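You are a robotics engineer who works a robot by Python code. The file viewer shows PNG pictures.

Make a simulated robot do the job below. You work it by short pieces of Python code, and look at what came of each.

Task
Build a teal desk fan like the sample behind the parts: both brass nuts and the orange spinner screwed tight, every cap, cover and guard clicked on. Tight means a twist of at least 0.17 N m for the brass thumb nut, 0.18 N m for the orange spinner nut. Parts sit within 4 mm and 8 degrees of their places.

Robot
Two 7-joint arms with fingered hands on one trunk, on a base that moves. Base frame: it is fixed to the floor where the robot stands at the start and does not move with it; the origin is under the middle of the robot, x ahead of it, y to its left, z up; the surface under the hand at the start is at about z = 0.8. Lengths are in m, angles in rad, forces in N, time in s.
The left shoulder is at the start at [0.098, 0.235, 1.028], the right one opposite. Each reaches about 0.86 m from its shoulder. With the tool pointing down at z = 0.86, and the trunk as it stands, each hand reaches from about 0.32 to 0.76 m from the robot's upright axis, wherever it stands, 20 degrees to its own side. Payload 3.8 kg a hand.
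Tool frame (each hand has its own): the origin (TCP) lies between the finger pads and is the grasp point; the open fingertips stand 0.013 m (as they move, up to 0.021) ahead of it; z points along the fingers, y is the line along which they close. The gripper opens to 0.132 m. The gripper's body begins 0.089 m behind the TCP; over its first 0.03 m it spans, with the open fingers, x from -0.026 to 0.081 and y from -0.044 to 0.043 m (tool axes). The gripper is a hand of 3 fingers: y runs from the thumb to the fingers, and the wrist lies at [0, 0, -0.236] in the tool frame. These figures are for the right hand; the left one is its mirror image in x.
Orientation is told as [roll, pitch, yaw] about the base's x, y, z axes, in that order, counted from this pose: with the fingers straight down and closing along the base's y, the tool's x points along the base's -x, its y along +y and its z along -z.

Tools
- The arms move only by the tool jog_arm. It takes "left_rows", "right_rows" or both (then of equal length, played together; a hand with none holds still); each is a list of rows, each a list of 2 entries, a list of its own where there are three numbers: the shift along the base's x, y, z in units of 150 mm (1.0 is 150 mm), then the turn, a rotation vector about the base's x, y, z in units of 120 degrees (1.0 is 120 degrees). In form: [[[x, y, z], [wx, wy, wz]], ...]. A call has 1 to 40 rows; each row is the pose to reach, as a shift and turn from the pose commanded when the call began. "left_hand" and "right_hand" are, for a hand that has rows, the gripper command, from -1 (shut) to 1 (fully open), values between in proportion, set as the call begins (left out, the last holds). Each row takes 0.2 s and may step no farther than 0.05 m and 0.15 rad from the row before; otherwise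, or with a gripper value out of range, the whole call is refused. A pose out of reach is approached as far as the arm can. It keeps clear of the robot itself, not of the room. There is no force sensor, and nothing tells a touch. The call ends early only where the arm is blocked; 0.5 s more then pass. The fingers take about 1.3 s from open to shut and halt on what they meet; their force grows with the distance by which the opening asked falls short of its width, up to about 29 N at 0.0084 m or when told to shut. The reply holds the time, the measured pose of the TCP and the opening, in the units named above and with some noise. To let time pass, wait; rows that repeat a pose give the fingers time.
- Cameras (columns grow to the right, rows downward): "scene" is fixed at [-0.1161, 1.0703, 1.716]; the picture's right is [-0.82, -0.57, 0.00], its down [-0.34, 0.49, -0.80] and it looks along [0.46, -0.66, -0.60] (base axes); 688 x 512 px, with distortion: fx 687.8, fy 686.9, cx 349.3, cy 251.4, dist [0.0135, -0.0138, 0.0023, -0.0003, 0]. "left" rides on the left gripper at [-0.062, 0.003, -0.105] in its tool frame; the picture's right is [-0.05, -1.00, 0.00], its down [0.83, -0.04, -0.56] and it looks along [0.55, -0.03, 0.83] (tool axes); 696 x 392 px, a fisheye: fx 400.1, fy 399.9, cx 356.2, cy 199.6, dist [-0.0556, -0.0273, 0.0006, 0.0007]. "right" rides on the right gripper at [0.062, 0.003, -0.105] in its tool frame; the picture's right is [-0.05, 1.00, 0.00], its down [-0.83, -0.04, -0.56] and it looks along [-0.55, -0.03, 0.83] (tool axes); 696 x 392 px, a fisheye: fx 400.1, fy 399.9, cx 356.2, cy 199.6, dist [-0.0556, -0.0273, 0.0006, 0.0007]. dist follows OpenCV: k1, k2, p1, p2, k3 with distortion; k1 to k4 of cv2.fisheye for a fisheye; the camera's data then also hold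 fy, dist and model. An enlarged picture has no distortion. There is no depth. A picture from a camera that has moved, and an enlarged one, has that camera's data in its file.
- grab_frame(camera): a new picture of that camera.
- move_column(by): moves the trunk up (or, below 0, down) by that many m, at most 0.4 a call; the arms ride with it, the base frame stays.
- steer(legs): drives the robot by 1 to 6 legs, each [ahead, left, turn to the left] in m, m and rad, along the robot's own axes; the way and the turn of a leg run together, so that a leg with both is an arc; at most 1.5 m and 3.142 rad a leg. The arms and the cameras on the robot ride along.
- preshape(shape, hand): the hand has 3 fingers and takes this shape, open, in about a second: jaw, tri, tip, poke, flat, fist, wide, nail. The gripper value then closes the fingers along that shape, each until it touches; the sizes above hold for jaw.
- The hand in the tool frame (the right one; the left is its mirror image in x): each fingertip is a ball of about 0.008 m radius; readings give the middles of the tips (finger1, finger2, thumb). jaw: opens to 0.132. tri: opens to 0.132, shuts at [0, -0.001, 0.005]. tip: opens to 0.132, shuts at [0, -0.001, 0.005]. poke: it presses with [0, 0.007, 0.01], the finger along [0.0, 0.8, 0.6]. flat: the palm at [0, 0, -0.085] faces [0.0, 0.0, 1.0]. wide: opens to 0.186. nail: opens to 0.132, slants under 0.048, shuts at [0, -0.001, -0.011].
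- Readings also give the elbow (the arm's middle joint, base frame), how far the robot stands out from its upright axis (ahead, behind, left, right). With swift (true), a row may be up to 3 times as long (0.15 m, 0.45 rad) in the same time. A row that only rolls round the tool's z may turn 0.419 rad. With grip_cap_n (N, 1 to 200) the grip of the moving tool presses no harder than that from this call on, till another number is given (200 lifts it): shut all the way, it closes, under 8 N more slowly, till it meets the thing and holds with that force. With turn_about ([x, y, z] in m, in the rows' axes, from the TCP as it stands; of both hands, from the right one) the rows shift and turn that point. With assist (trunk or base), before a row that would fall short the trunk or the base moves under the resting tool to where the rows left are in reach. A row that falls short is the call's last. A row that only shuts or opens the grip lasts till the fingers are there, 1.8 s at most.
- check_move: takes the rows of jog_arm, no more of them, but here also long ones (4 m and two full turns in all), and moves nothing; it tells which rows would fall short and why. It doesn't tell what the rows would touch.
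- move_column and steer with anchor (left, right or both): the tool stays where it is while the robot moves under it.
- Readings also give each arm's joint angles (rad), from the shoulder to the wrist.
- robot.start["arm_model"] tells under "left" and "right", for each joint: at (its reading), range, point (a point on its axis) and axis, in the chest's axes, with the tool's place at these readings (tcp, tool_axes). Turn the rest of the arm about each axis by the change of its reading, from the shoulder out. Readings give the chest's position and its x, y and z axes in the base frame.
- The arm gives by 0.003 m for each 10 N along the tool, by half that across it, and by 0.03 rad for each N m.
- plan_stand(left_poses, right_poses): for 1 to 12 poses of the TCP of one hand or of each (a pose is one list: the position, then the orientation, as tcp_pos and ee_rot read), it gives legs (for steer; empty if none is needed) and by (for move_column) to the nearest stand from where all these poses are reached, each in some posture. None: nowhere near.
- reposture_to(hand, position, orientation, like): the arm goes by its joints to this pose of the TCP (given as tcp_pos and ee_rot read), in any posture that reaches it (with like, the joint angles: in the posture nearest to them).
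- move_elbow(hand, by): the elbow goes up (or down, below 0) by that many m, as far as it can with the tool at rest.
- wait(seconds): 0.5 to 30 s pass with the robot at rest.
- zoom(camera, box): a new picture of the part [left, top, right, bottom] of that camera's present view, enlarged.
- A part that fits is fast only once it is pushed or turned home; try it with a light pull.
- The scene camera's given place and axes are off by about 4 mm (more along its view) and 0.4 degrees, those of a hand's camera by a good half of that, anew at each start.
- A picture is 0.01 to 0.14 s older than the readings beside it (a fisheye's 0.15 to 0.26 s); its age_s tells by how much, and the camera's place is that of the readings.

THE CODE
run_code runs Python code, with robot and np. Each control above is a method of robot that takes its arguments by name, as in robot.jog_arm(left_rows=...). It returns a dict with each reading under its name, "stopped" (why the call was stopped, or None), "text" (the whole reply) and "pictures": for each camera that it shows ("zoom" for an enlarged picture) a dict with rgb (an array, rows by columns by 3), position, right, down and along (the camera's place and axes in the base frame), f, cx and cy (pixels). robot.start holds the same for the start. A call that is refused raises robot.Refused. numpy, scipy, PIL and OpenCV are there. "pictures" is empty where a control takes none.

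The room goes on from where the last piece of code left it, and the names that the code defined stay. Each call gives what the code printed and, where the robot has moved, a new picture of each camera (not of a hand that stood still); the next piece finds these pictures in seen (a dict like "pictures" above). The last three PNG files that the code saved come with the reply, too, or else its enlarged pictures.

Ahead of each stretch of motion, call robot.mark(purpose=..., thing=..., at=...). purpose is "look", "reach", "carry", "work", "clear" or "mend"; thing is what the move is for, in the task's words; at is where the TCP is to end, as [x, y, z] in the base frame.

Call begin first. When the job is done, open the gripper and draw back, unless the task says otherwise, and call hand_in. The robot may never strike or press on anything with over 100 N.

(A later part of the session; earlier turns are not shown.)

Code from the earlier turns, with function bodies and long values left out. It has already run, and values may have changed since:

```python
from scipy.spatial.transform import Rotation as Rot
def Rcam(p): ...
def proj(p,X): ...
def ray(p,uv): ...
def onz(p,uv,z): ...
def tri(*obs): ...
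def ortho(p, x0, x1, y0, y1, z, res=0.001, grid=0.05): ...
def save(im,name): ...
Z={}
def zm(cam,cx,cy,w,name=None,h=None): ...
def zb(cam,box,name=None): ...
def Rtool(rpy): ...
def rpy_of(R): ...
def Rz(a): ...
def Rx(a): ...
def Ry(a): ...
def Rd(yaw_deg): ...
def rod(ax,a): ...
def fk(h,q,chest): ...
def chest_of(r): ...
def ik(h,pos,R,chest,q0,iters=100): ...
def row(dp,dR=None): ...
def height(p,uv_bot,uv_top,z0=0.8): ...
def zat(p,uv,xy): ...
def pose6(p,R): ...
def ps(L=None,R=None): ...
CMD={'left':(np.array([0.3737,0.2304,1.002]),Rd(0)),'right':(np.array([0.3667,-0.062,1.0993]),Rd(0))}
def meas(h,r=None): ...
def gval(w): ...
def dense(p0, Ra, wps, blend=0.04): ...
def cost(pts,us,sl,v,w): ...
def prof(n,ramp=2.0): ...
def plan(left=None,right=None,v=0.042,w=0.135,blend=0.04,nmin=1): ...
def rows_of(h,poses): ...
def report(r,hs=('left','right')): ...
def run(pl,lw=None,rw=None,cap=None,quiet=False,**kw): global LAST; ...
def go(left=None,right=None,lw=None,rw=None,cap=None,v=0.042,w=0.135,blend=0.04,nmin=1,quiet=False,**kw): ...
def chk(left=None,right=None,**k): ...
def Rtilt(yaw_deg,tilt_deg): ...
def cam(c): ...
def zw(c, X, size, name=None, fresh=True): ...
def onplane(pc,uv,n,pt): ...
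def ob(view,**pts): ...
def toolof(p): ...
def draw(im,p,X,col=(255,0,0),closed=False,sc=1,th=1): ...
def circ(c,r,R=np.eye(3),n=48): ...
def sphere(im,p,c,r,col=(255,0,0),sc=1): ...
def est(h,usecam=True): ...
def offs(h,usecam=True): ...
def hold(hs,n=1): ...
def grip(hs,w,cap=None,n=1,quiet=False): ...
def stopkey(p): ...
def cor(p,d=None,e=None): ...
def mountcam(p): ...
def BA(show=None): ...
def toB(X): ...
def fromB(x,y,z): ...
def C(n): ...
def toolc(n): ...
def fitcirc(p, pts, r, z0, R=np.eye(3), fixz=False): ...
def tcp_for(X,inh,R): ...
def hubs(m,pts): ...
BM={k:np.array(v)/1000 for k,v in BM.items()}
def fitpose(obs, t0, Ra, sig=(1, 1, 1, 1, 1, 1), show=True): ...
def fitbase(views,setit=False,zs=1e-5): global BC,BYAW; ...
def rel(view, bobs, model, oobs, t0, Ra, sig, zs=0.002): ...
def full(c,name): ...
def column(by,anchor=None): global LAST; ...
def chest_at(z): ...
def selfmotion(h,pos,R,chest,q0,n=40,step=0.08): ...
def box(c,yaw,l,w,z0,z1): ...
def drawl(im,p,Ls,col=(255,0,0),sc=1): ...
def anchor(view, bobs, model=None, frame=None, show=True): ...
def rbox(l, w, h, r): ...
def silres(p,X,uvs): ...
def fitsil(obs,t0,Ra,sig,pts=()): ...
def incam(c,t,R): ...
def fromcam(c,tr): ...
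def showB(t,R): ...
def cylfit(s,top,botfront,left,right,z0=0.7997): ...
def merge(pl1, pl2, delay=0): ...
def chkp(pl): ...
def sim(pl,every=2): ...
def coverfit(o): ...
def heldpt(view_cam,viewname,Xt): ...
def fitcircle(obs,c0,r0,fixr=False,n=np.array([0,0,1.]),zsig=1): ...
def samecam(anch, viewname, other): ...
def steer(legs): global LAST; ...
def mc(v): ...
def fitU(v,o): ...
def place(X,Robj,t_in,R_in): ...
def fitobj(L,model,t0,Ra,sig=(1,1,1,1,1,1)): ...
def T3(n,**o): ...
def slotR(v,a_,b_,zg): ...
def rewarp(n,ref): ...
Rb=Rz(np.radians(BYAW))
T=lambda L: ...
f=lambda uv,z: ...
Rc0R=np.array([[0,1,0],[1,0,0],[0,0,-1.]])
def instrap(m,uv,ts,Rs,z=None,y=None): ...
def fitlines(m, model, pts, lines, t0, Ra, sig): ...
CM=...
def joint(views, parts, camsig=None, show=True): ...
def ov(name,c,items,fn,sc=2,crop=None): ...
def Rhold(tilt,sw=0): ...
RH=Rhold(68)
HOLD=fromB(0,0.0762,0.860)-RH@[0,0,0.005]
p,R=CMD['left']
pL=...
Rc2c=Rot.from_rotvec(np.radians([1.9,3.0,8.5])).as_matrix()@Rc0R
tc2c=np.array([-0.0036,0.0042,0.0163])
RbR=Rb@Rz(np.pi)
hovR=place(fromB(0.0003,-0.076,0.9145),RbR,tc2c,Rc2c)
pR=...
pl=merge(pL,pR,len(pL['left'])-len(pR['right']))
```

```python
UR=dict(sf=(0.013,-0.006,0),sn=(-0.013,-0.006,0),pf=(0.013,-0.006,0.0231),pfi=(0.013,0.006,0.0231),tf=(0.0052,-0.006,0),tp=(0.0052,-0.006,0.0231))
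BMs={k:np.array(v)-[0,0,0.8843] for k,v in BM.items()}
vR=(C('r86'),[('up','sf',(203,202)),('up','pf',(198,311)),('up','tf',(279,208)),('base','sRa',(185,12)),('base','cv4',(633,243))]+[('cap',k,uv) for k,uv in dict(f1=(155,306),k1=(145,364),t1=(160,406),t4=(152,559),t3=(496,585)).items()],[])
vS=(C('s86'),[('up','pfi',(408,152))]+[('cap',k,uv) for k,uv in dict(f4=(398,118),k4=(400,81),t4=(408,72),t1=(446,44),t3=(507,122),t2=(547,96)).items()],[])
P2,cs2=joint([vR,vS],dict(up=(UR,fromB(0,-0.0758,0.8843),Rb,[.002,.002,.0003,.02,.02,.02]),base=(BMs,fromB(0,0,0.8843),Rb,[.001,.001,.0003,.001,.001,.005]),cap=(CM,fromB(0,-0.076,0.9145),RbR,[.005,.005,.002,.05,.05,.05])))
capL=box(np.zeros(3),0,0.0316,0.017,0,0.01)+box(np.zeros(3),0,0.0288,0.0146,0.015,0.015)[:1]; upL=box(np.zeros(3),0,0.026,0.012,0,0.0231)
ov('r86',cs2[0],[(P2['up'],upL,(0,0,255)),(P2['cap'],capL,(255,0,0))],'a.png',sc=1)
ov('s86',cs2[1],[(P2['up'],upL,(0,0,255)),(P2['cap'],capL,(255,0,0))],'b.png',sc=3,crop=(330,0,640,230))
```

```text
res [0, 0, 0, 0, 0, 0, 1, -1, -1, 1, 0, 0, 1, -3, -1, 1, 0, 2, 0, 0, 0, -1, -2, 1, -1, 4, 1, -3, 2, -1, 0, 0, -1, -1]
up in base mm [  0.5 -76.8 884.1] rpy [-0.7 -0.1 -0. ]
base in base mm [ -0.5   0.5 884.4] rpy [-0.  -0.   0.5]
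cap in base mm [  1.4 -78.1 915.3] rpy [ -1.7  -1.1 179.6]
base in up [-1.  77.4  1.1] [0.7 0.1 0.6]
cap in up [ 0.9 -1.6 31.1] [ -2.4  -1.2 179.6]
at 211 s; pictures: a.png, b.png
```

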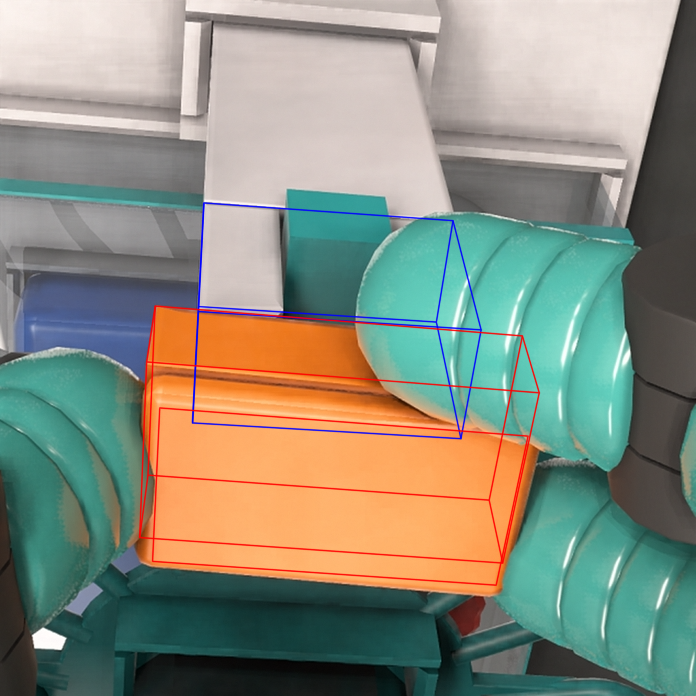

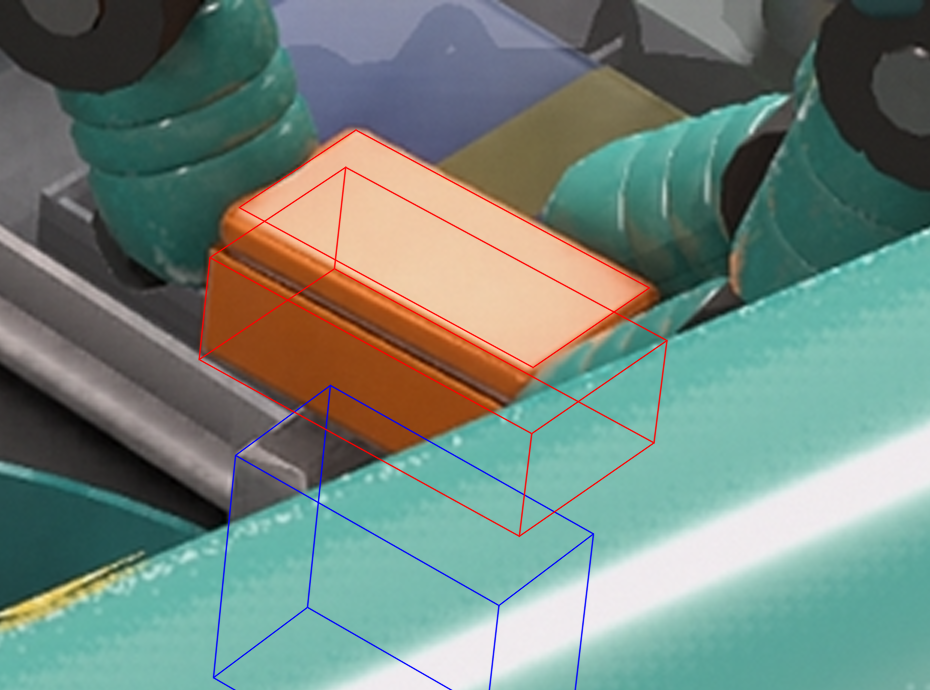

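```python
def retarget(h,cur,tgt,frot=1.0):
    # move the commanded tool pose so that a held part goes from pose cur to pose tgt
    p,R=CMD[h]; dR=Rot.from_rotvec(frot*Rot.from_matrix(tgt[1]@cur[1].T).as_rotvec()).as_matrix()
    return tgt[0]+dR@(p-cur[0]),dR@R
tg=P2['up'][0]+P2['up'][1]@[0,0,0.024]; tg[2]=P2['cap'][0][2]
p2,R2=retarget('right',P2['cap'],(tg,RbR),0.6); print(p2-CMD['right'][0],np.degrees(rpy_of(R2)))
robot.mark(purpose='carry',thing='second orange cap onto the right upright',at=(p2-[0,0,0.016]).tolist())
run({'right':[(p2-[0,0,z],R2) for z in(0.0015,0.004,0.007,0.010,0.012)]})
zw('right',fromB(0,-0.0758,0.90),0.065,'r87'); zw('scene',fromB(0,-0.04,0.90),0.16,'s87')
save(Z['r87']['rgb'],'a.png'); save(Z['s87']['rgb'],'b.png')
```

```text
[-0.0008  0.002   0.0001] [ 1.1757 -2.018  88.6398]
t 211.8 stopped None
  right [0.2834 0.1586 0.92  ] err mm [-2.6  0.2  1.5] rpy [ 1.3 -2.2 88.1] rerr [ 0.003  0.002 -0.009] w 0.0241 elbow [0.3325, -0.1375, 1.2174]
     q [1.813, 0.346, -1.482, 1.806, 1.623, -1.309, -1.293] tips [[0.0121, 0.0153, 0.002], [-0.0118, 0.0249, 0.0056], [-0.0002, -0.0172, 0.0025]]
at 212 s; pictures: scene, right, a.png, b.png
```

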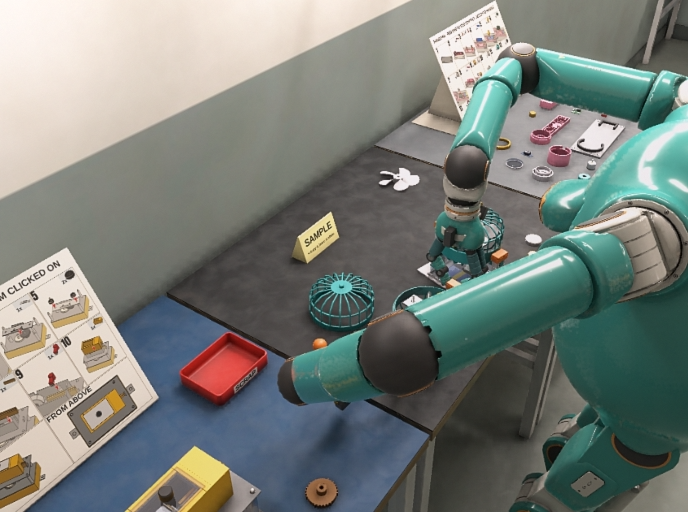

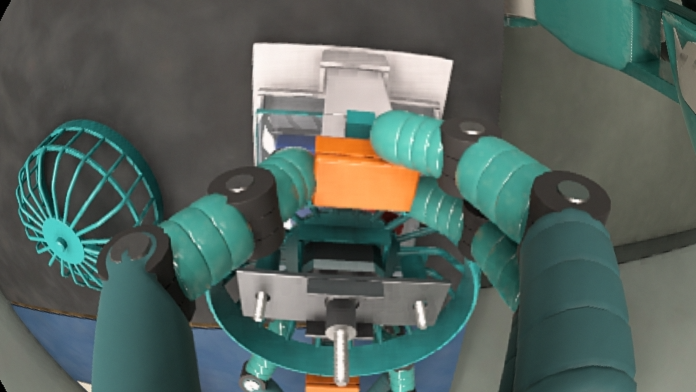

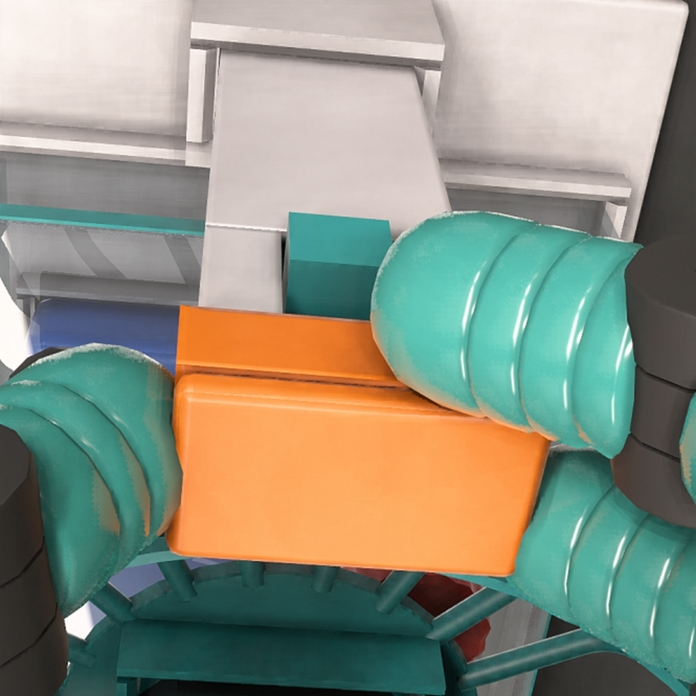

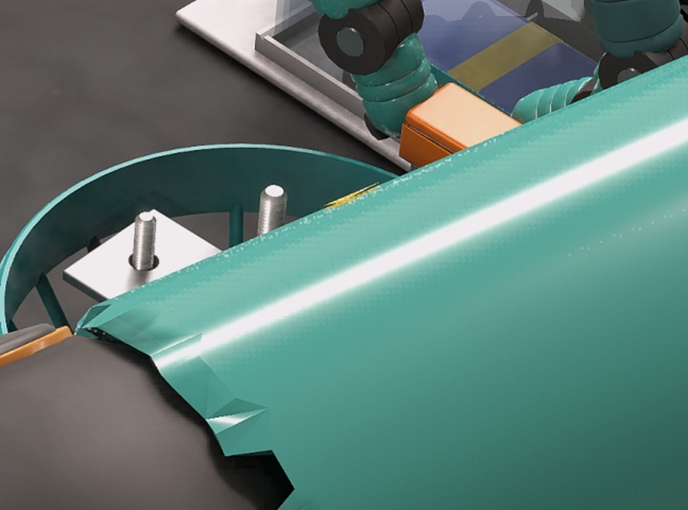

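```python
vR=(C('r87'),[('up','sf',(206,225)),('up','tf',(283,230)),('base','sRa',(191,37)),('base','cv4',(637,258))]+[('cap',k,uv) for k,uv in dict(f1=(180,304),k1=(174,364),t1=(189,404),t4=(180,547),t3=(508,565)).items()],[])
vS=(C('s87'),[('cap',k,uv) for k,uv in dict(f4=(399,156),k4=(402,121),t4=(411,111),t1=(450,84)).items()],[])
vS[1].append(('base',tuple(toB(onz(cs2[1],(272,190),0.9447))-[0,0,0.8843]-[-0.0005,0.0005,0]),(272,190)))
P3,cs3=joint([vR,vS],dict(up=(UR,P2['up'][0],P2['up'][1],[.001,.001,.0003,.01,.01,.02]),base=(BMs,P2['base'][0],P2['base'][1],[.0002,.0002,.0002,.001,.001,.001]),cap=(CM,fromB(0,-0.076,0.904),RbR,[.005,.005,.003,.1,.1,.05])))
t,R=fitlines(mc('r87'),CM,dict(f1=(180,304),k1=(174,364),t1=(189,404),t4=(180,547),t3=(508,565)),[('f1','f2',(372,321)),('k1','k2',(392,380)),('t1','t2',(470,424)),('t2','t3',(532,490))],np.array([0,0.003,0.016]),Rc0R,(1,1,0.002,0.2,0.2,1))
ov('r87',cs3[0],[(P3['up'],upL,(0,0,255)),(P3['cap'],capL,(255,0,0))],'a.png',sc=1)
```

```text
res [0, 0, -1, 0, 0, -3, -1, 4, -1, 0, 0, -4, 0, 1, 2, 2, -1, 1, -1, 1, -1, 4, 0, -2, 1, -3, 1, 0]
up in base mm [ -0.1 -76.5 884.2] rpy [-0.7 -0.1 -0. ]
base in base mm [ -0.4   0.5 884.3] rpy [-0.  -0.   0.6]
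cap in base mm [ -1.2 -75.9 906.2] rpy [  0.7   0.9 179.2]
base in up [-0.3 77.   1. ] [0.7 0.1 0.6]
cap in up [-1.   0.3 22. ] [  0.    0.8 179.2]
 fit [-0.0026  0.0045  0.0162] rot [2.3 2.9 8.7] res [0, 0, 1, -3, 0, 2, 2, 3, 1, 4, 3, 4, -1, -5]
at 212 s; pictures: a.png
```

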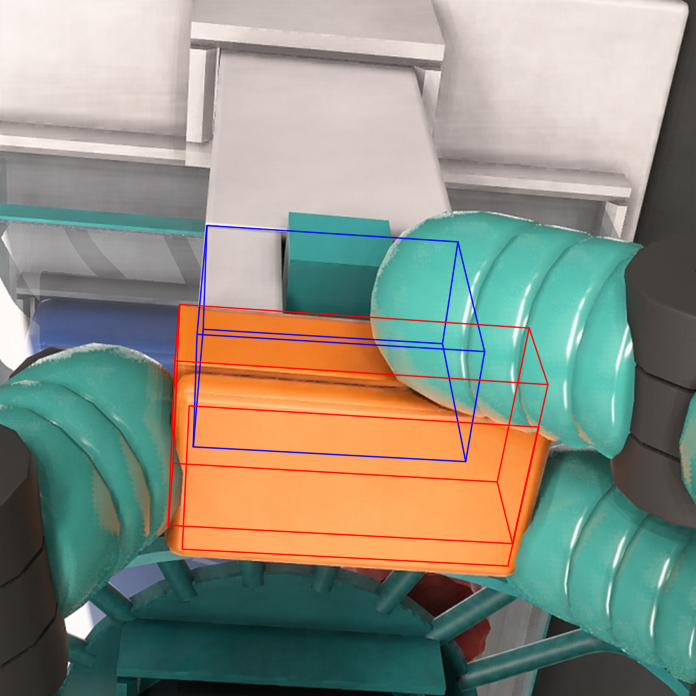

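```python
p,R=CMD['right']; p2=p+Rb@[0.0015,-0.0002,0]
run({'right':[(p2-[0,0,z],R) for z in(-0.0005,0.0,0.002,0.0045)]})
zw('right',fromB(0,-0.0758,0.90),0.065,'r88'); zw('scene',fromB(0,-0.04,0.90),0.16,'s88')
save(Z['r88']['rgb'],'a.png'); save(Z['s88']['rgb'],'b.png')
```

```text
t 212.8 stopped None
  right [0.2854 0.1558 0.9128] err mm [-2.  -2.1 -1.2] rpy [ 1.3 -2.  88.4] rerr [-0.     0.002 -0.005] w 0.0236 elbow [0.3321, -0.1407, 1.2169]
     q [1.801, 0.347, -1.491, 1.805, 1.613, -1.304, -1.299] tips [[0.0121, 0.0153, 0.002], [-0.0124, 0.0243, 0.0061], [-0.0002, -0.0172, 0.0025]]
at 213 s; pictures: scene, right, a.png, b.png
```

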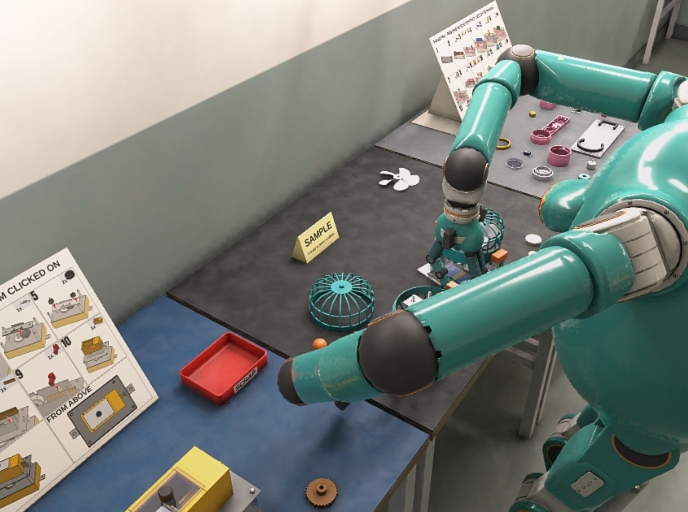

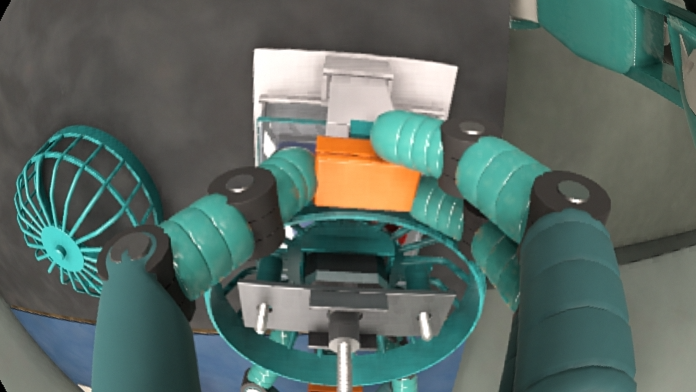

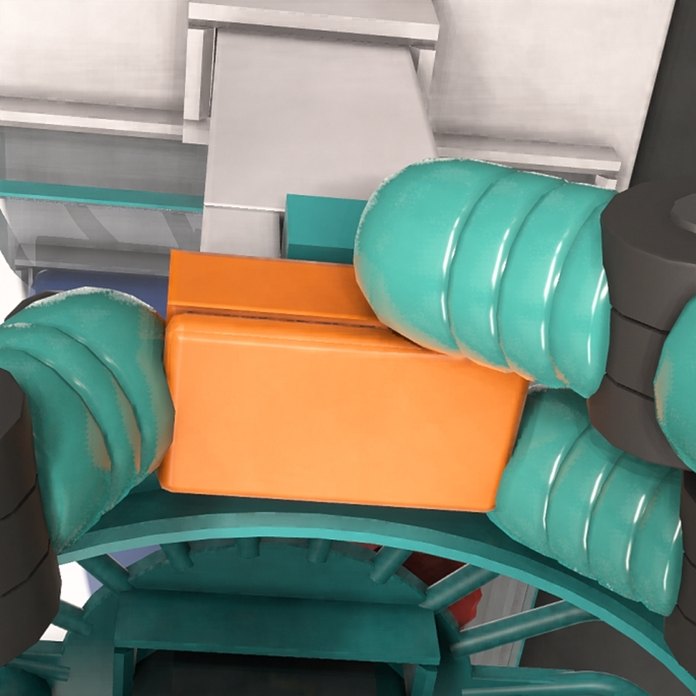

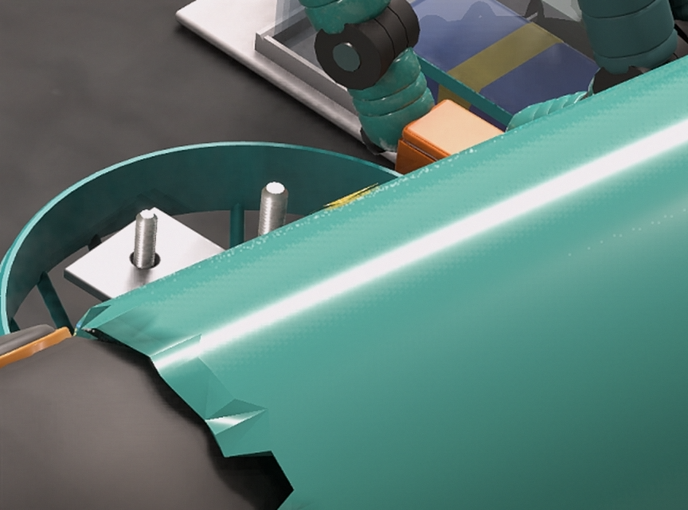

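```python
p,R=CMD['right']; RR=Rd(79.9)
topR=fromB(0.0,-0.0763,0.931)+[0.0015,0.0005,0]
robot.mark(purpose='reach',thing='second orange cap, to press it from above',at=topR.tolist())
pl=plan(right=[(p+[0,0,0.011],R),(topR,RR)],blend=0.003,nmin=3); pl['right']=[CMD['right']]*2+pl['right']
run(pl,rw=0.044,cap=29)
zw('right',fromB(0,-0.0758,0.90),0.065,'r89'); zw('scene',fromB(0,-0.04,0.90),0.16,'s89')
save(Z['r89']['rgb'],'a.png'); save(Z['s89']['rgb'],'b.png'); print(est('right')[0])
```

```text
t 215.2 stopped None
  right [0.281  0.1613 0.9317] err mm [-2.3  0.1  0.7] rpy [ 0.   0.  79.6] rerr [ 0.     0.    -0.005] w 0.0432 elbow [0.3321, -0.1288, 1.2276]
     q [1.852, 0.321, -1.471, 1.798, 1.646, -1.353, -1.122] tips [[0.0118, 0.0301, 0.0052], [-0.0122, 0.0298, 0.0045], [0.0004, -0.0297, 0.0044]]
[0.2811 0.161  0.9316]
at 215 s; pictures: scene, right, a.png, b.png
```

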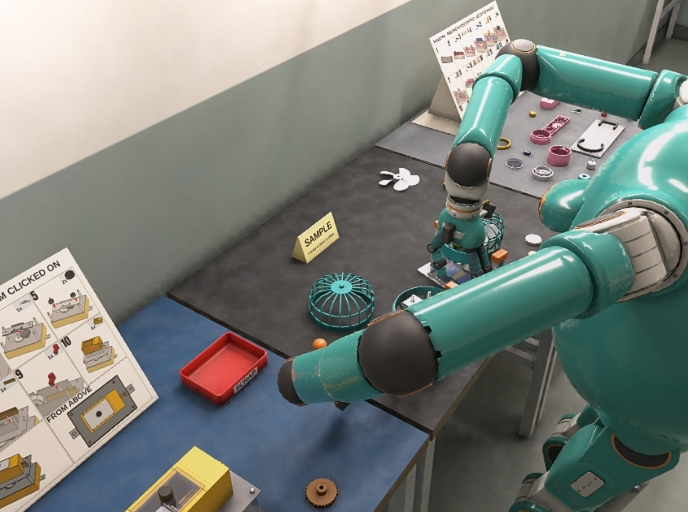

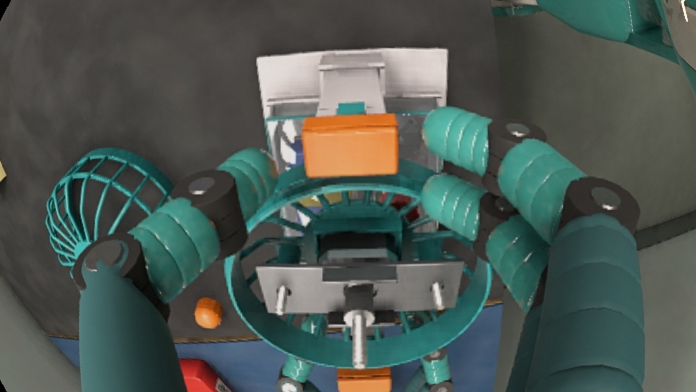

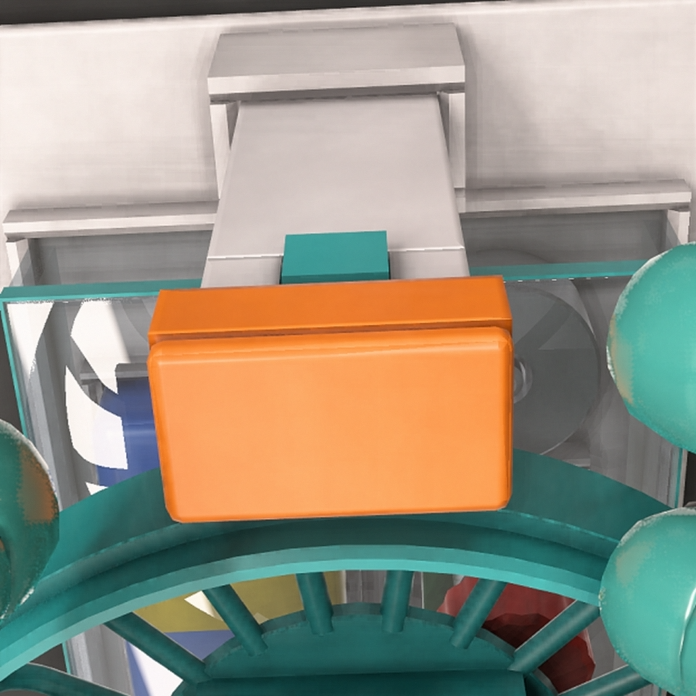

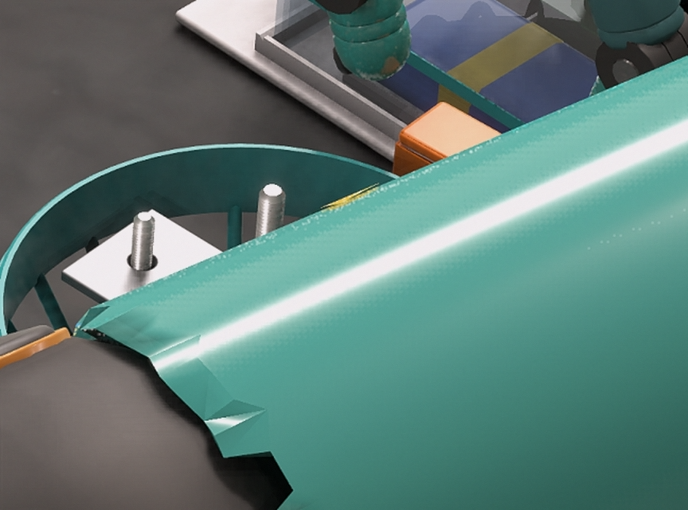

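```python
t,R=fitlines(mc('r89'),CM,dict(f1=(160,291),f2=(502,275),k1=(148,334),k2=(513,318),t1=(161,366),t2=(504,350),t3=(499,501),t4=(180,512)),[],np.array([0,0,0.0328]),Rc0R,(1,1,0.0005,0.02,0.02,1))
robot.mark(purpose='work',thing='second orange cap pressed home from above',at=[topR[0],topR[1],0.923])
pr=topR.copy()
run({'right':[(np.r_[pr[:2],z],RR) for z in(0.9305,0.9295,0.9275,0.924,0.92,0.916,0.9128,0.9128)]},rw=0.0,cap=29)
zw('right',fromB(0,-0.0758,0.90),0.065,'r90'); zw('scene',fromB(0,-0.04,0.90),0.16,'s90')
gp2=np.r_[pr[:2],0.9135]
robot.mark(purpose='reach',thing='second orange cap, for the light pull',at=gp2.tolist())
run({'right':[(np.r_[pr[:2],z],RR) for z in(0.929,0.931,0.9305,0.926,0.918,0.9135)]},rw=0.044,cap=29)
zw('right',fromB(0,-0.0758,0.90),0.065,'r91'); zw('scene',fromB(0,-0.04,0.90),0.16,'s91')
save(Z['r90']['rgb'],'a.png'); save(Z['r91']['rgb'],'b.png'); save(np.hstack([Z[n]['rgb'][60:230,330:560] for n in('s89','s90','s91')]).repeat(2,0).repeat(2,1),'c.png')
```

```text
fit [-0.001   0.0004  0.0328] rot [ 0.8 -1.1  0.6] res [1, -2, -1, 0, 2, -3, -1, -3, 1, 0, -2, 1, 0, 2, 0, 4]
t 218.5 stopped None
  right [0.2828 0.1616 0.9244] err mm [-0.5  0.4 11.6] rpy [-0.1 -0.4 79.8] rerr [ 0.007 -0.003 -0.003] w 0.0001 elbow [0.3304, -0.1271, 1.2266]
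     q [1.848, 0.314, -1.494, 1.787, 1.635, -1.326, -1.127] tips [[0.012, 0.001, 0.0016], [-0.012, 0.0004, 0.0018], [0.0001, 0.0005, 0.0006]]
t 219.9 stopped None
  right [0.2807 0.16   0.9135] err mm [-2.6 -1.2  0. ] rpy [ 0.1  0.  79.8] rerr [ 0.     0.001 -0.003] w 0.0429 elbow [0.3292, -0.1245, 1.2216]
     q [1.833, 0.309, -1.506, 1.794, 1.616, -1.323, -1.119] tips [[0.0122, 0.0302, 0.0053], [-0.0118, 0.029, 0.0049], [0.0001, -0.0308, 0.0035]]
at 220 s; pictures: scene, right, a.png, b.png, c.png
```

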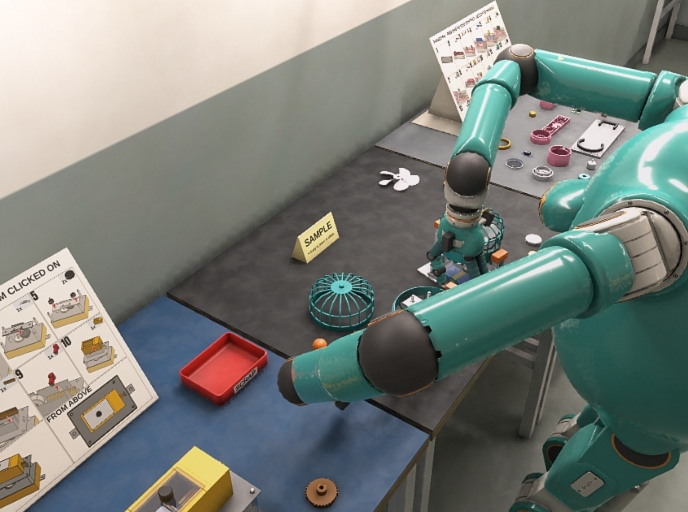

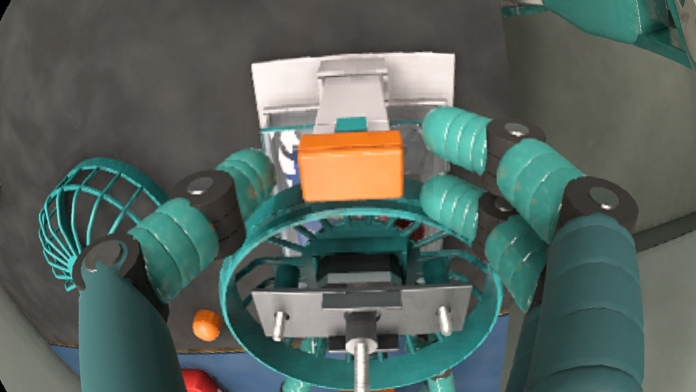

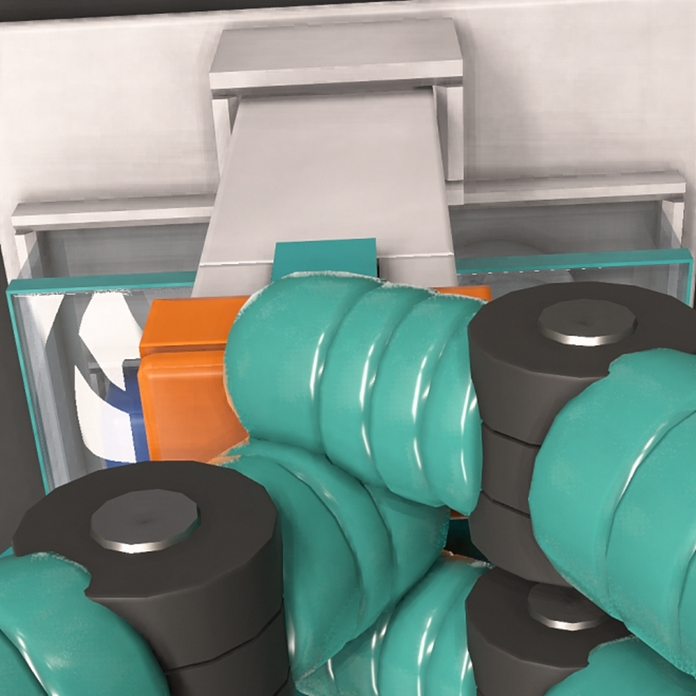

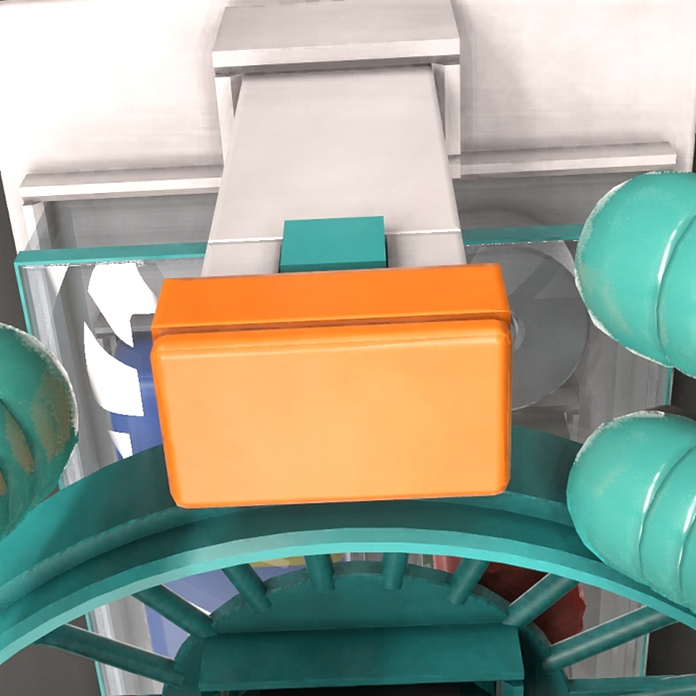

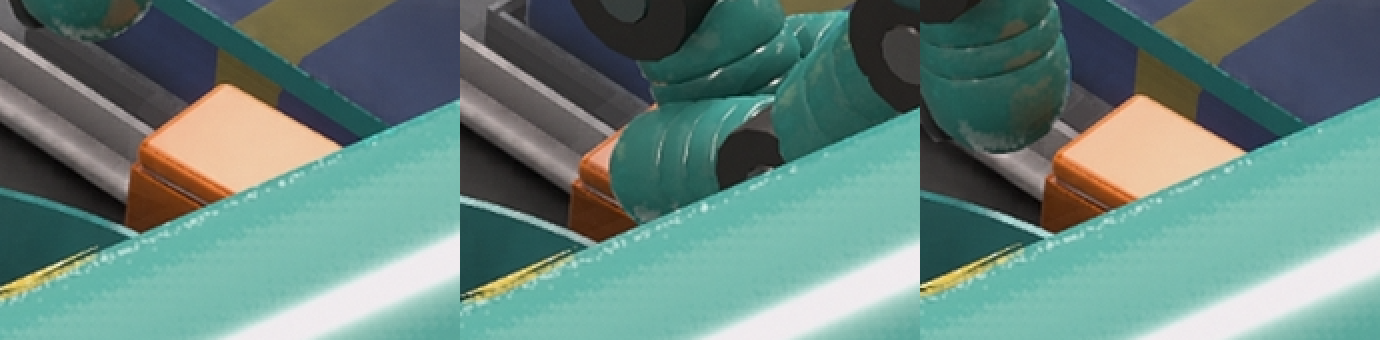

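```python
robot.mark(purpose='work',thing='second orange cap, light pull',at=(gp2+[0,0,0.003]).tolist())
grip(['right'],0.0,cap=8,n=2)
zw('right',fromB(0,-0.0758,0.90),0.065,'r92a'); zw('scene',fromB(0,-0.04,0.90),0.16,'s92a')
go(right=[(gp2+[0,0,0.0033],RR)],nmin=2)
zw('right',fromB(0,-0.0758,0.90),0.065,'r92'); zw('scene',fromB(0,-0.04,0.90),0.16,'s92')
save(Z['r92a']['rgb'],'a.png'); save(Z['r92']['rgb'],'b.png'); save(np.hstack([Z[n]['rgb'][60:260,200:500] for n in('s92a','s92')]).repeat(2,0).repeat(2,1),'c.png')
```

```text
t 221.5 stopped None
  right [0.2806 0.1599 0.9133] err mm [-2.7 -1.3 -0.2] rpy [ 0.1 -0.1 79.8] rerr [ 0.002  0.001 -0.003] w 0.0263 elbow [0.332, -0.1268, 1.2212]
     q [1.831, 0.311, -1.506, 1.794, 1.616, -1.323, -1.121] tips [[0.0117, 0.0197, 0.0043], [-0.0118, 0.0215, 0.005], [-0.0005, -0.0218, 0.0034]]
t 222.3 stopped None
  right [0.2817 0.16   0.9168] err mm [-1.6 -1.2  0. ] rpy [-0.1 -0.1 79.8] rerr [ 0.002 -0.001 -0.003] w 0.026 elbow [0.3292, -0.1282, 1.226]
     q [1.836, 0.312, -1.501, 1.796, 1.621, -1.326, -1.121] tips [[0.0136, 0.0192, 0.0047], [-0.0118, 0.0215, 0.005], [0.0003, -0.0207, 0.0043]]
at 222 s; pictures: scene, right, a.png, b.png, c.png
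```

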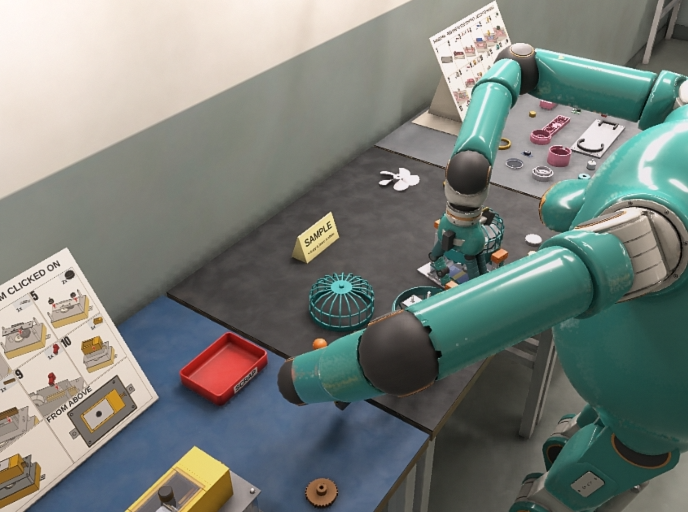

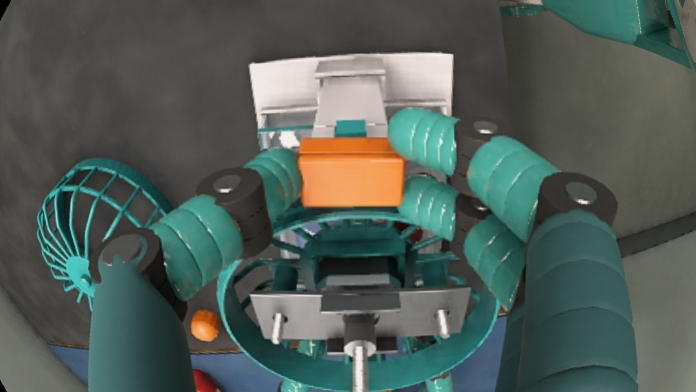

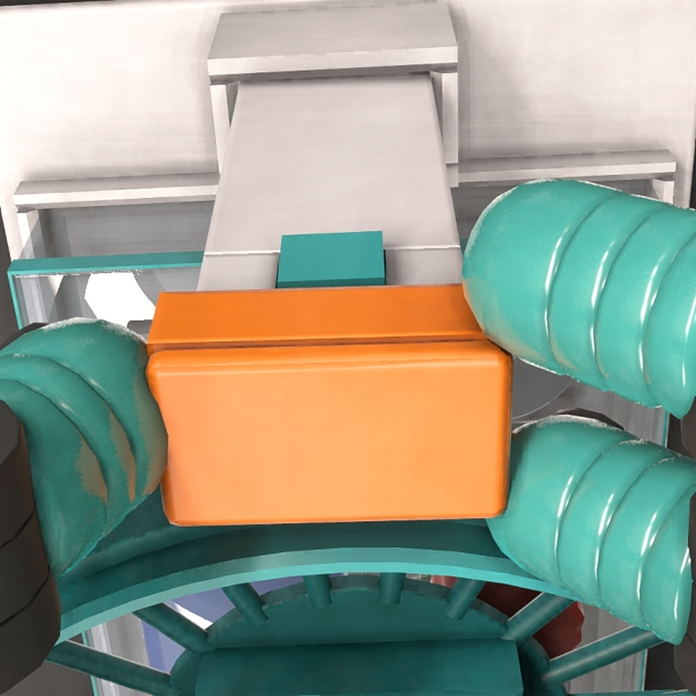

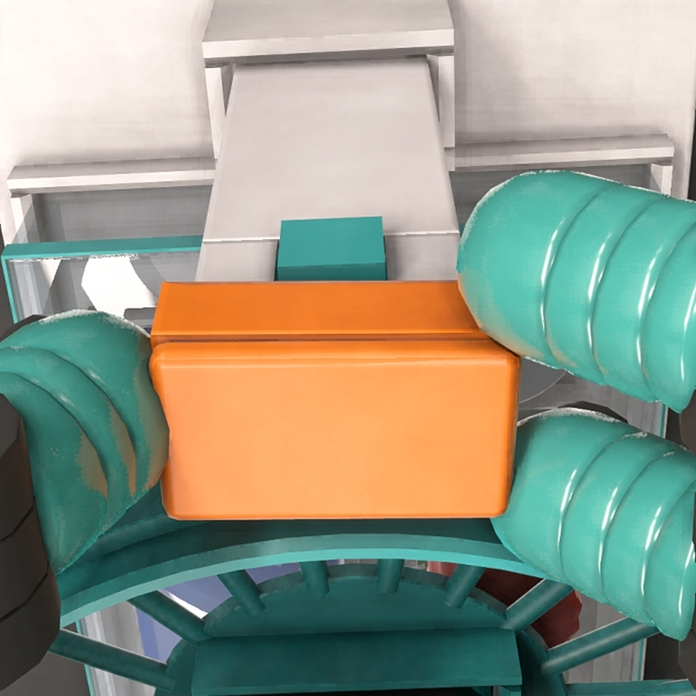

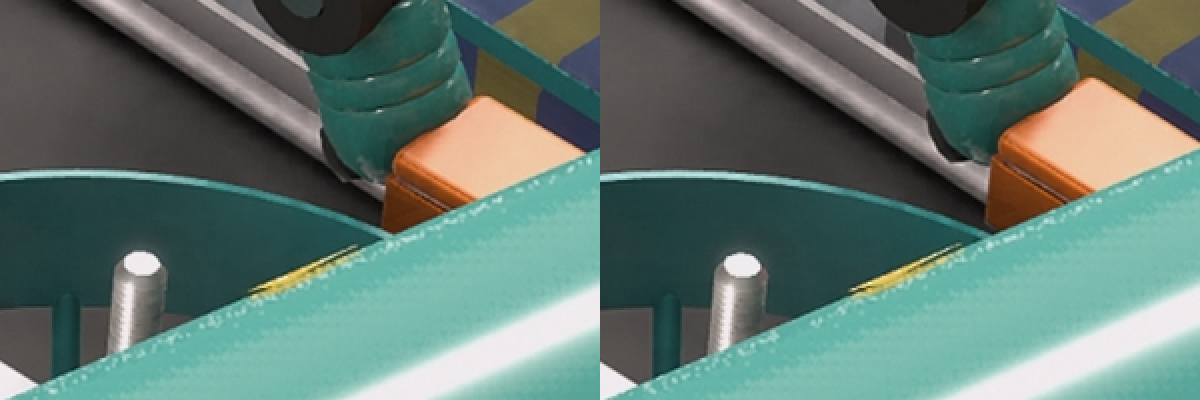

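```python
robot.mark(purpose='work',thing='second orange cap lifted clear of its catch and set on again',at=(gp2+[0,0,0.002]).tolist())
run({'right':[(gp2+[0,0,z],RR) for z in(0.007,0.0088,0.0088)]},cap=8)
zw('right',fromB(0,-0.0758,0.90),0.065,'r93'); zw('scene',fromB(0,-0.04,0.90),0.16,'s93')
run({'right':[(gp2+[0,0,z],RR) for z in(0.005,0.002)]},cap=8,quiet=True)
pl=plan(right=[(gp2+[0,0,0.012],RR),(topR+[0,0.0005,0],RR)],blend=0.003,nmin=3); pl['right']=[CMD['right']]*2+pl['right']
run(pl,rw=0.044,cap=29)
zw('right',fromB(0,-0.0758,0.90),0.065,'r94'); zw('scene',fromB(0,-0.04,0.90),0.16,'s94')
save(Z['r93']['rgb'],'a.png'); save(Z['r94']['rgb'],'b.png'); save(np.hstack([Z[n]['rgb'][60:230,330:560] for n in('s89','s93','s94')]).repeat(2,0).repeat(2,1),'c.png')
```

```text
t 223.2 stopped None
  right [0.2818 0.1592 0.9225] err mm [-1.5 -2.   0.2] rpy [ 0.1 -0.1 79.8] rerr [ 0.002  0.001 -0.003] w 0.0241 elbow [0.329, -0.1289, 1.2244]
     q [1.843, 0.318, -1.491, 1.798, 1.632, -1.335, -1.121] tips [[0.0127, 0.015, 0.0042], [-0.012, 0.023, 0.0065], [-0.0004, -0.0202, 0.0044]]
t 226.0 stopped None
  right [0.2813 0.1612 0.9325] err mm [-2.  -0.5  1.5] rpy [ 0.  -0.1 79.8] rerr [ 0.002 -0.    -0.003] w 0.0436 elbow [0.3319, -0.13, 1.228]
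     q [1.854, 0.321, -1.473, 1.798, 1.648, -1.351, -1.124] tips [[0.0112, 0.0301, 0.0046], [-0.012, 0.0288, 0.0048], [-0.0002, -0.0306, 0.0042]]
at 226 s; pictures: scene, right, a.png, b.png, c.png
```

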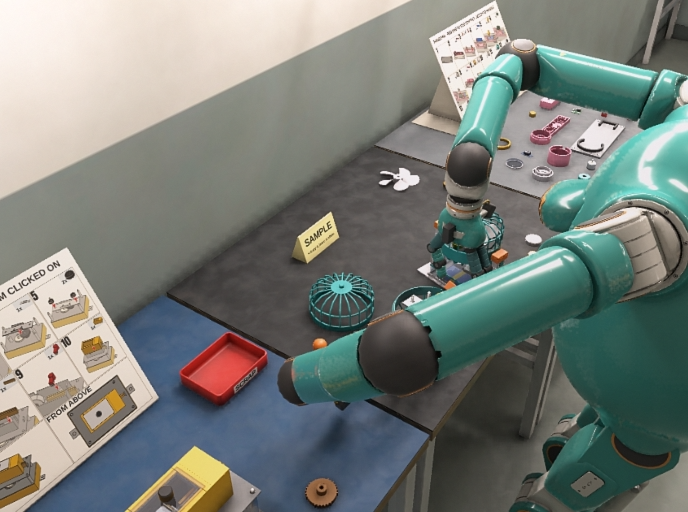

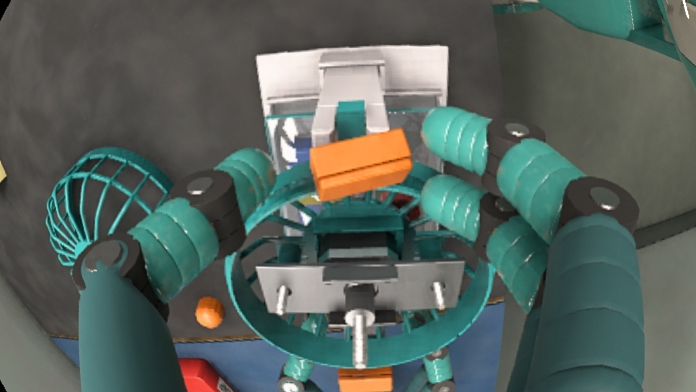

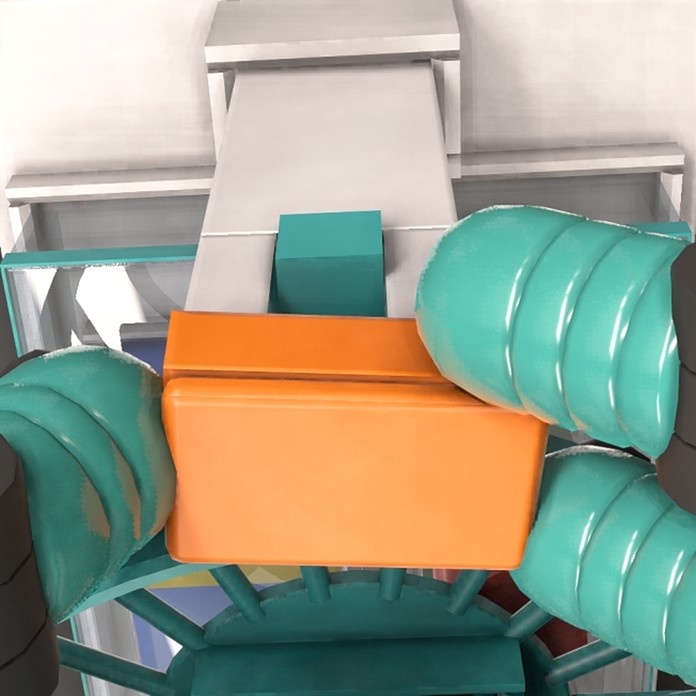

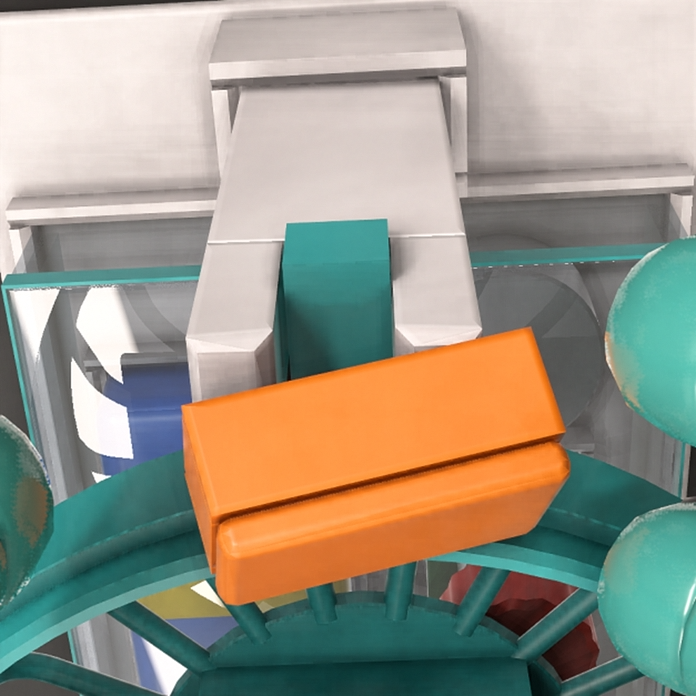

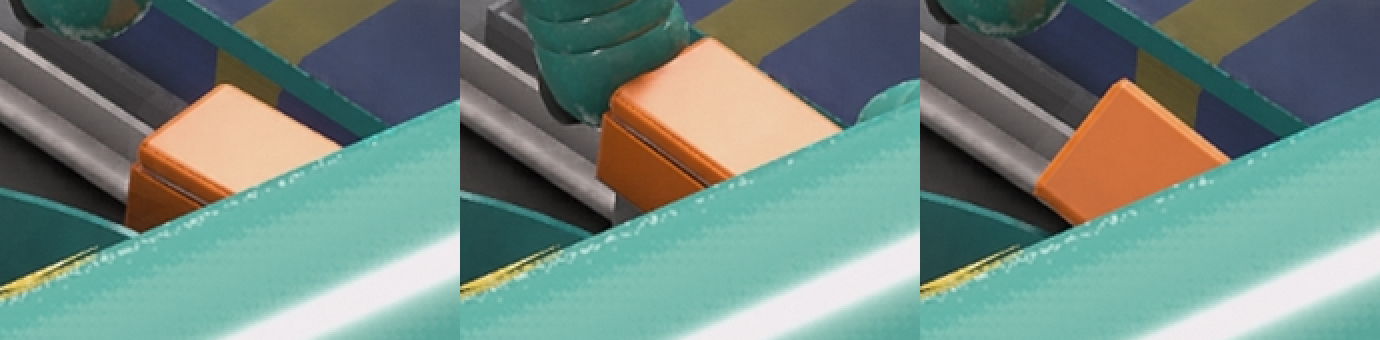

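```python
oc=dict(f1=(182,406),f2=(530,326),k1=(214,517),k2=(566,432))
R_init=Rb@Rz(np.radians(10))@Rx(np.radians(-50))@Rz(np.pi)
vR=(C('r94'),[('up','sf',(208,243)),('up','sn',(466,236)),('base','sRa',(209,66)),('base','sRb',(467,52))]+[('cap',k,uv) for k,uv in oc.items()]+[('cap','t4',(234,600)),('cap','t3',(522,533))],[])
vS=(C('s94'),[('cap','f1',(431,99.5)),('cap','k1',(389,152.5)),('base',tuple(toB(onz(cs2[1],(272,190),0.9447))-[0,0,0.8843]-[-0.0005,0.0005,0]),(272,190))],[])
P4,cs4=joint([vR,vS],dict(up=(UR,P2['up'][0],P2['up'][1],[.001,.001,.0003,.01,.01,.02]),base=(BMs,P2['base'][0],P2['base'][1],[.0002,.0002,.0002,.001,.001,.001]),cap=(CM,fromB(0,-0.072,0.91),R_init,[.01,.01,.01,1,1,1])))
ov('r94',cs4[0],[(P4['up'],upL,(0,0,255)),(P4['cap'],capL,(255,0,0))],'a.png',sc=1)
for k in CM: print(k,np.round(toB(P4['cap'][0]+P4['cap'][1]@CM[k])*1000,1))
print(np.round(Rb.T@P4['cap'][1],2))
```

```text
res [-2, 0, 2, 0, -1, 0, 2, -2, 2, 1, 2, 2, -1, 2, -4, 3, 1, -2, -1, -6, -13, 26, 18, -28, -5, 1]
up in base mm [  0.6 -74.8 884. ] rpy [-0.6  0.  -1.1]
base in base mm [ -0.5   0.4 884.6] rpy [ 0.  -0.1  0.6]
cap in base mm [ -0.2 -72.1 901.3] rpy [  50.7   14.9 -175.8]
base in up [-2.6 75.2  1.4] [ 0.7 -0.1  1.7]
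cap in up [-1.   2.4 17.4] [  50.1   14.9 -174.8]
t1 [  9.2 -64.4 919.7]
t2 [-18.5 -66.5 912.3]
t3 [-16.3 -57.1 901.3]
t4 [ 11.5 -55.  908.7]
f1 [ 13.7 -76.5 911.7]
f2 [-16.8 -78.8 903.6]
f3 [-14.2 -67.8 890.9]
f4 [ 16.3 -65.5 899. ]
k1 [ 11.5 -68.9 917.9]
k2 [-19.  -71.2 909.8]
k3 [-16.4 -60.2 897. ]
k4 [ 14.1 -57.9 905.1]
[[-0.96 -0.15 -0.22]
 [-0.07 -0.65  0.76]
 [-0.26  0.75  0.61]]
at 226 s; pictures: a.png
```

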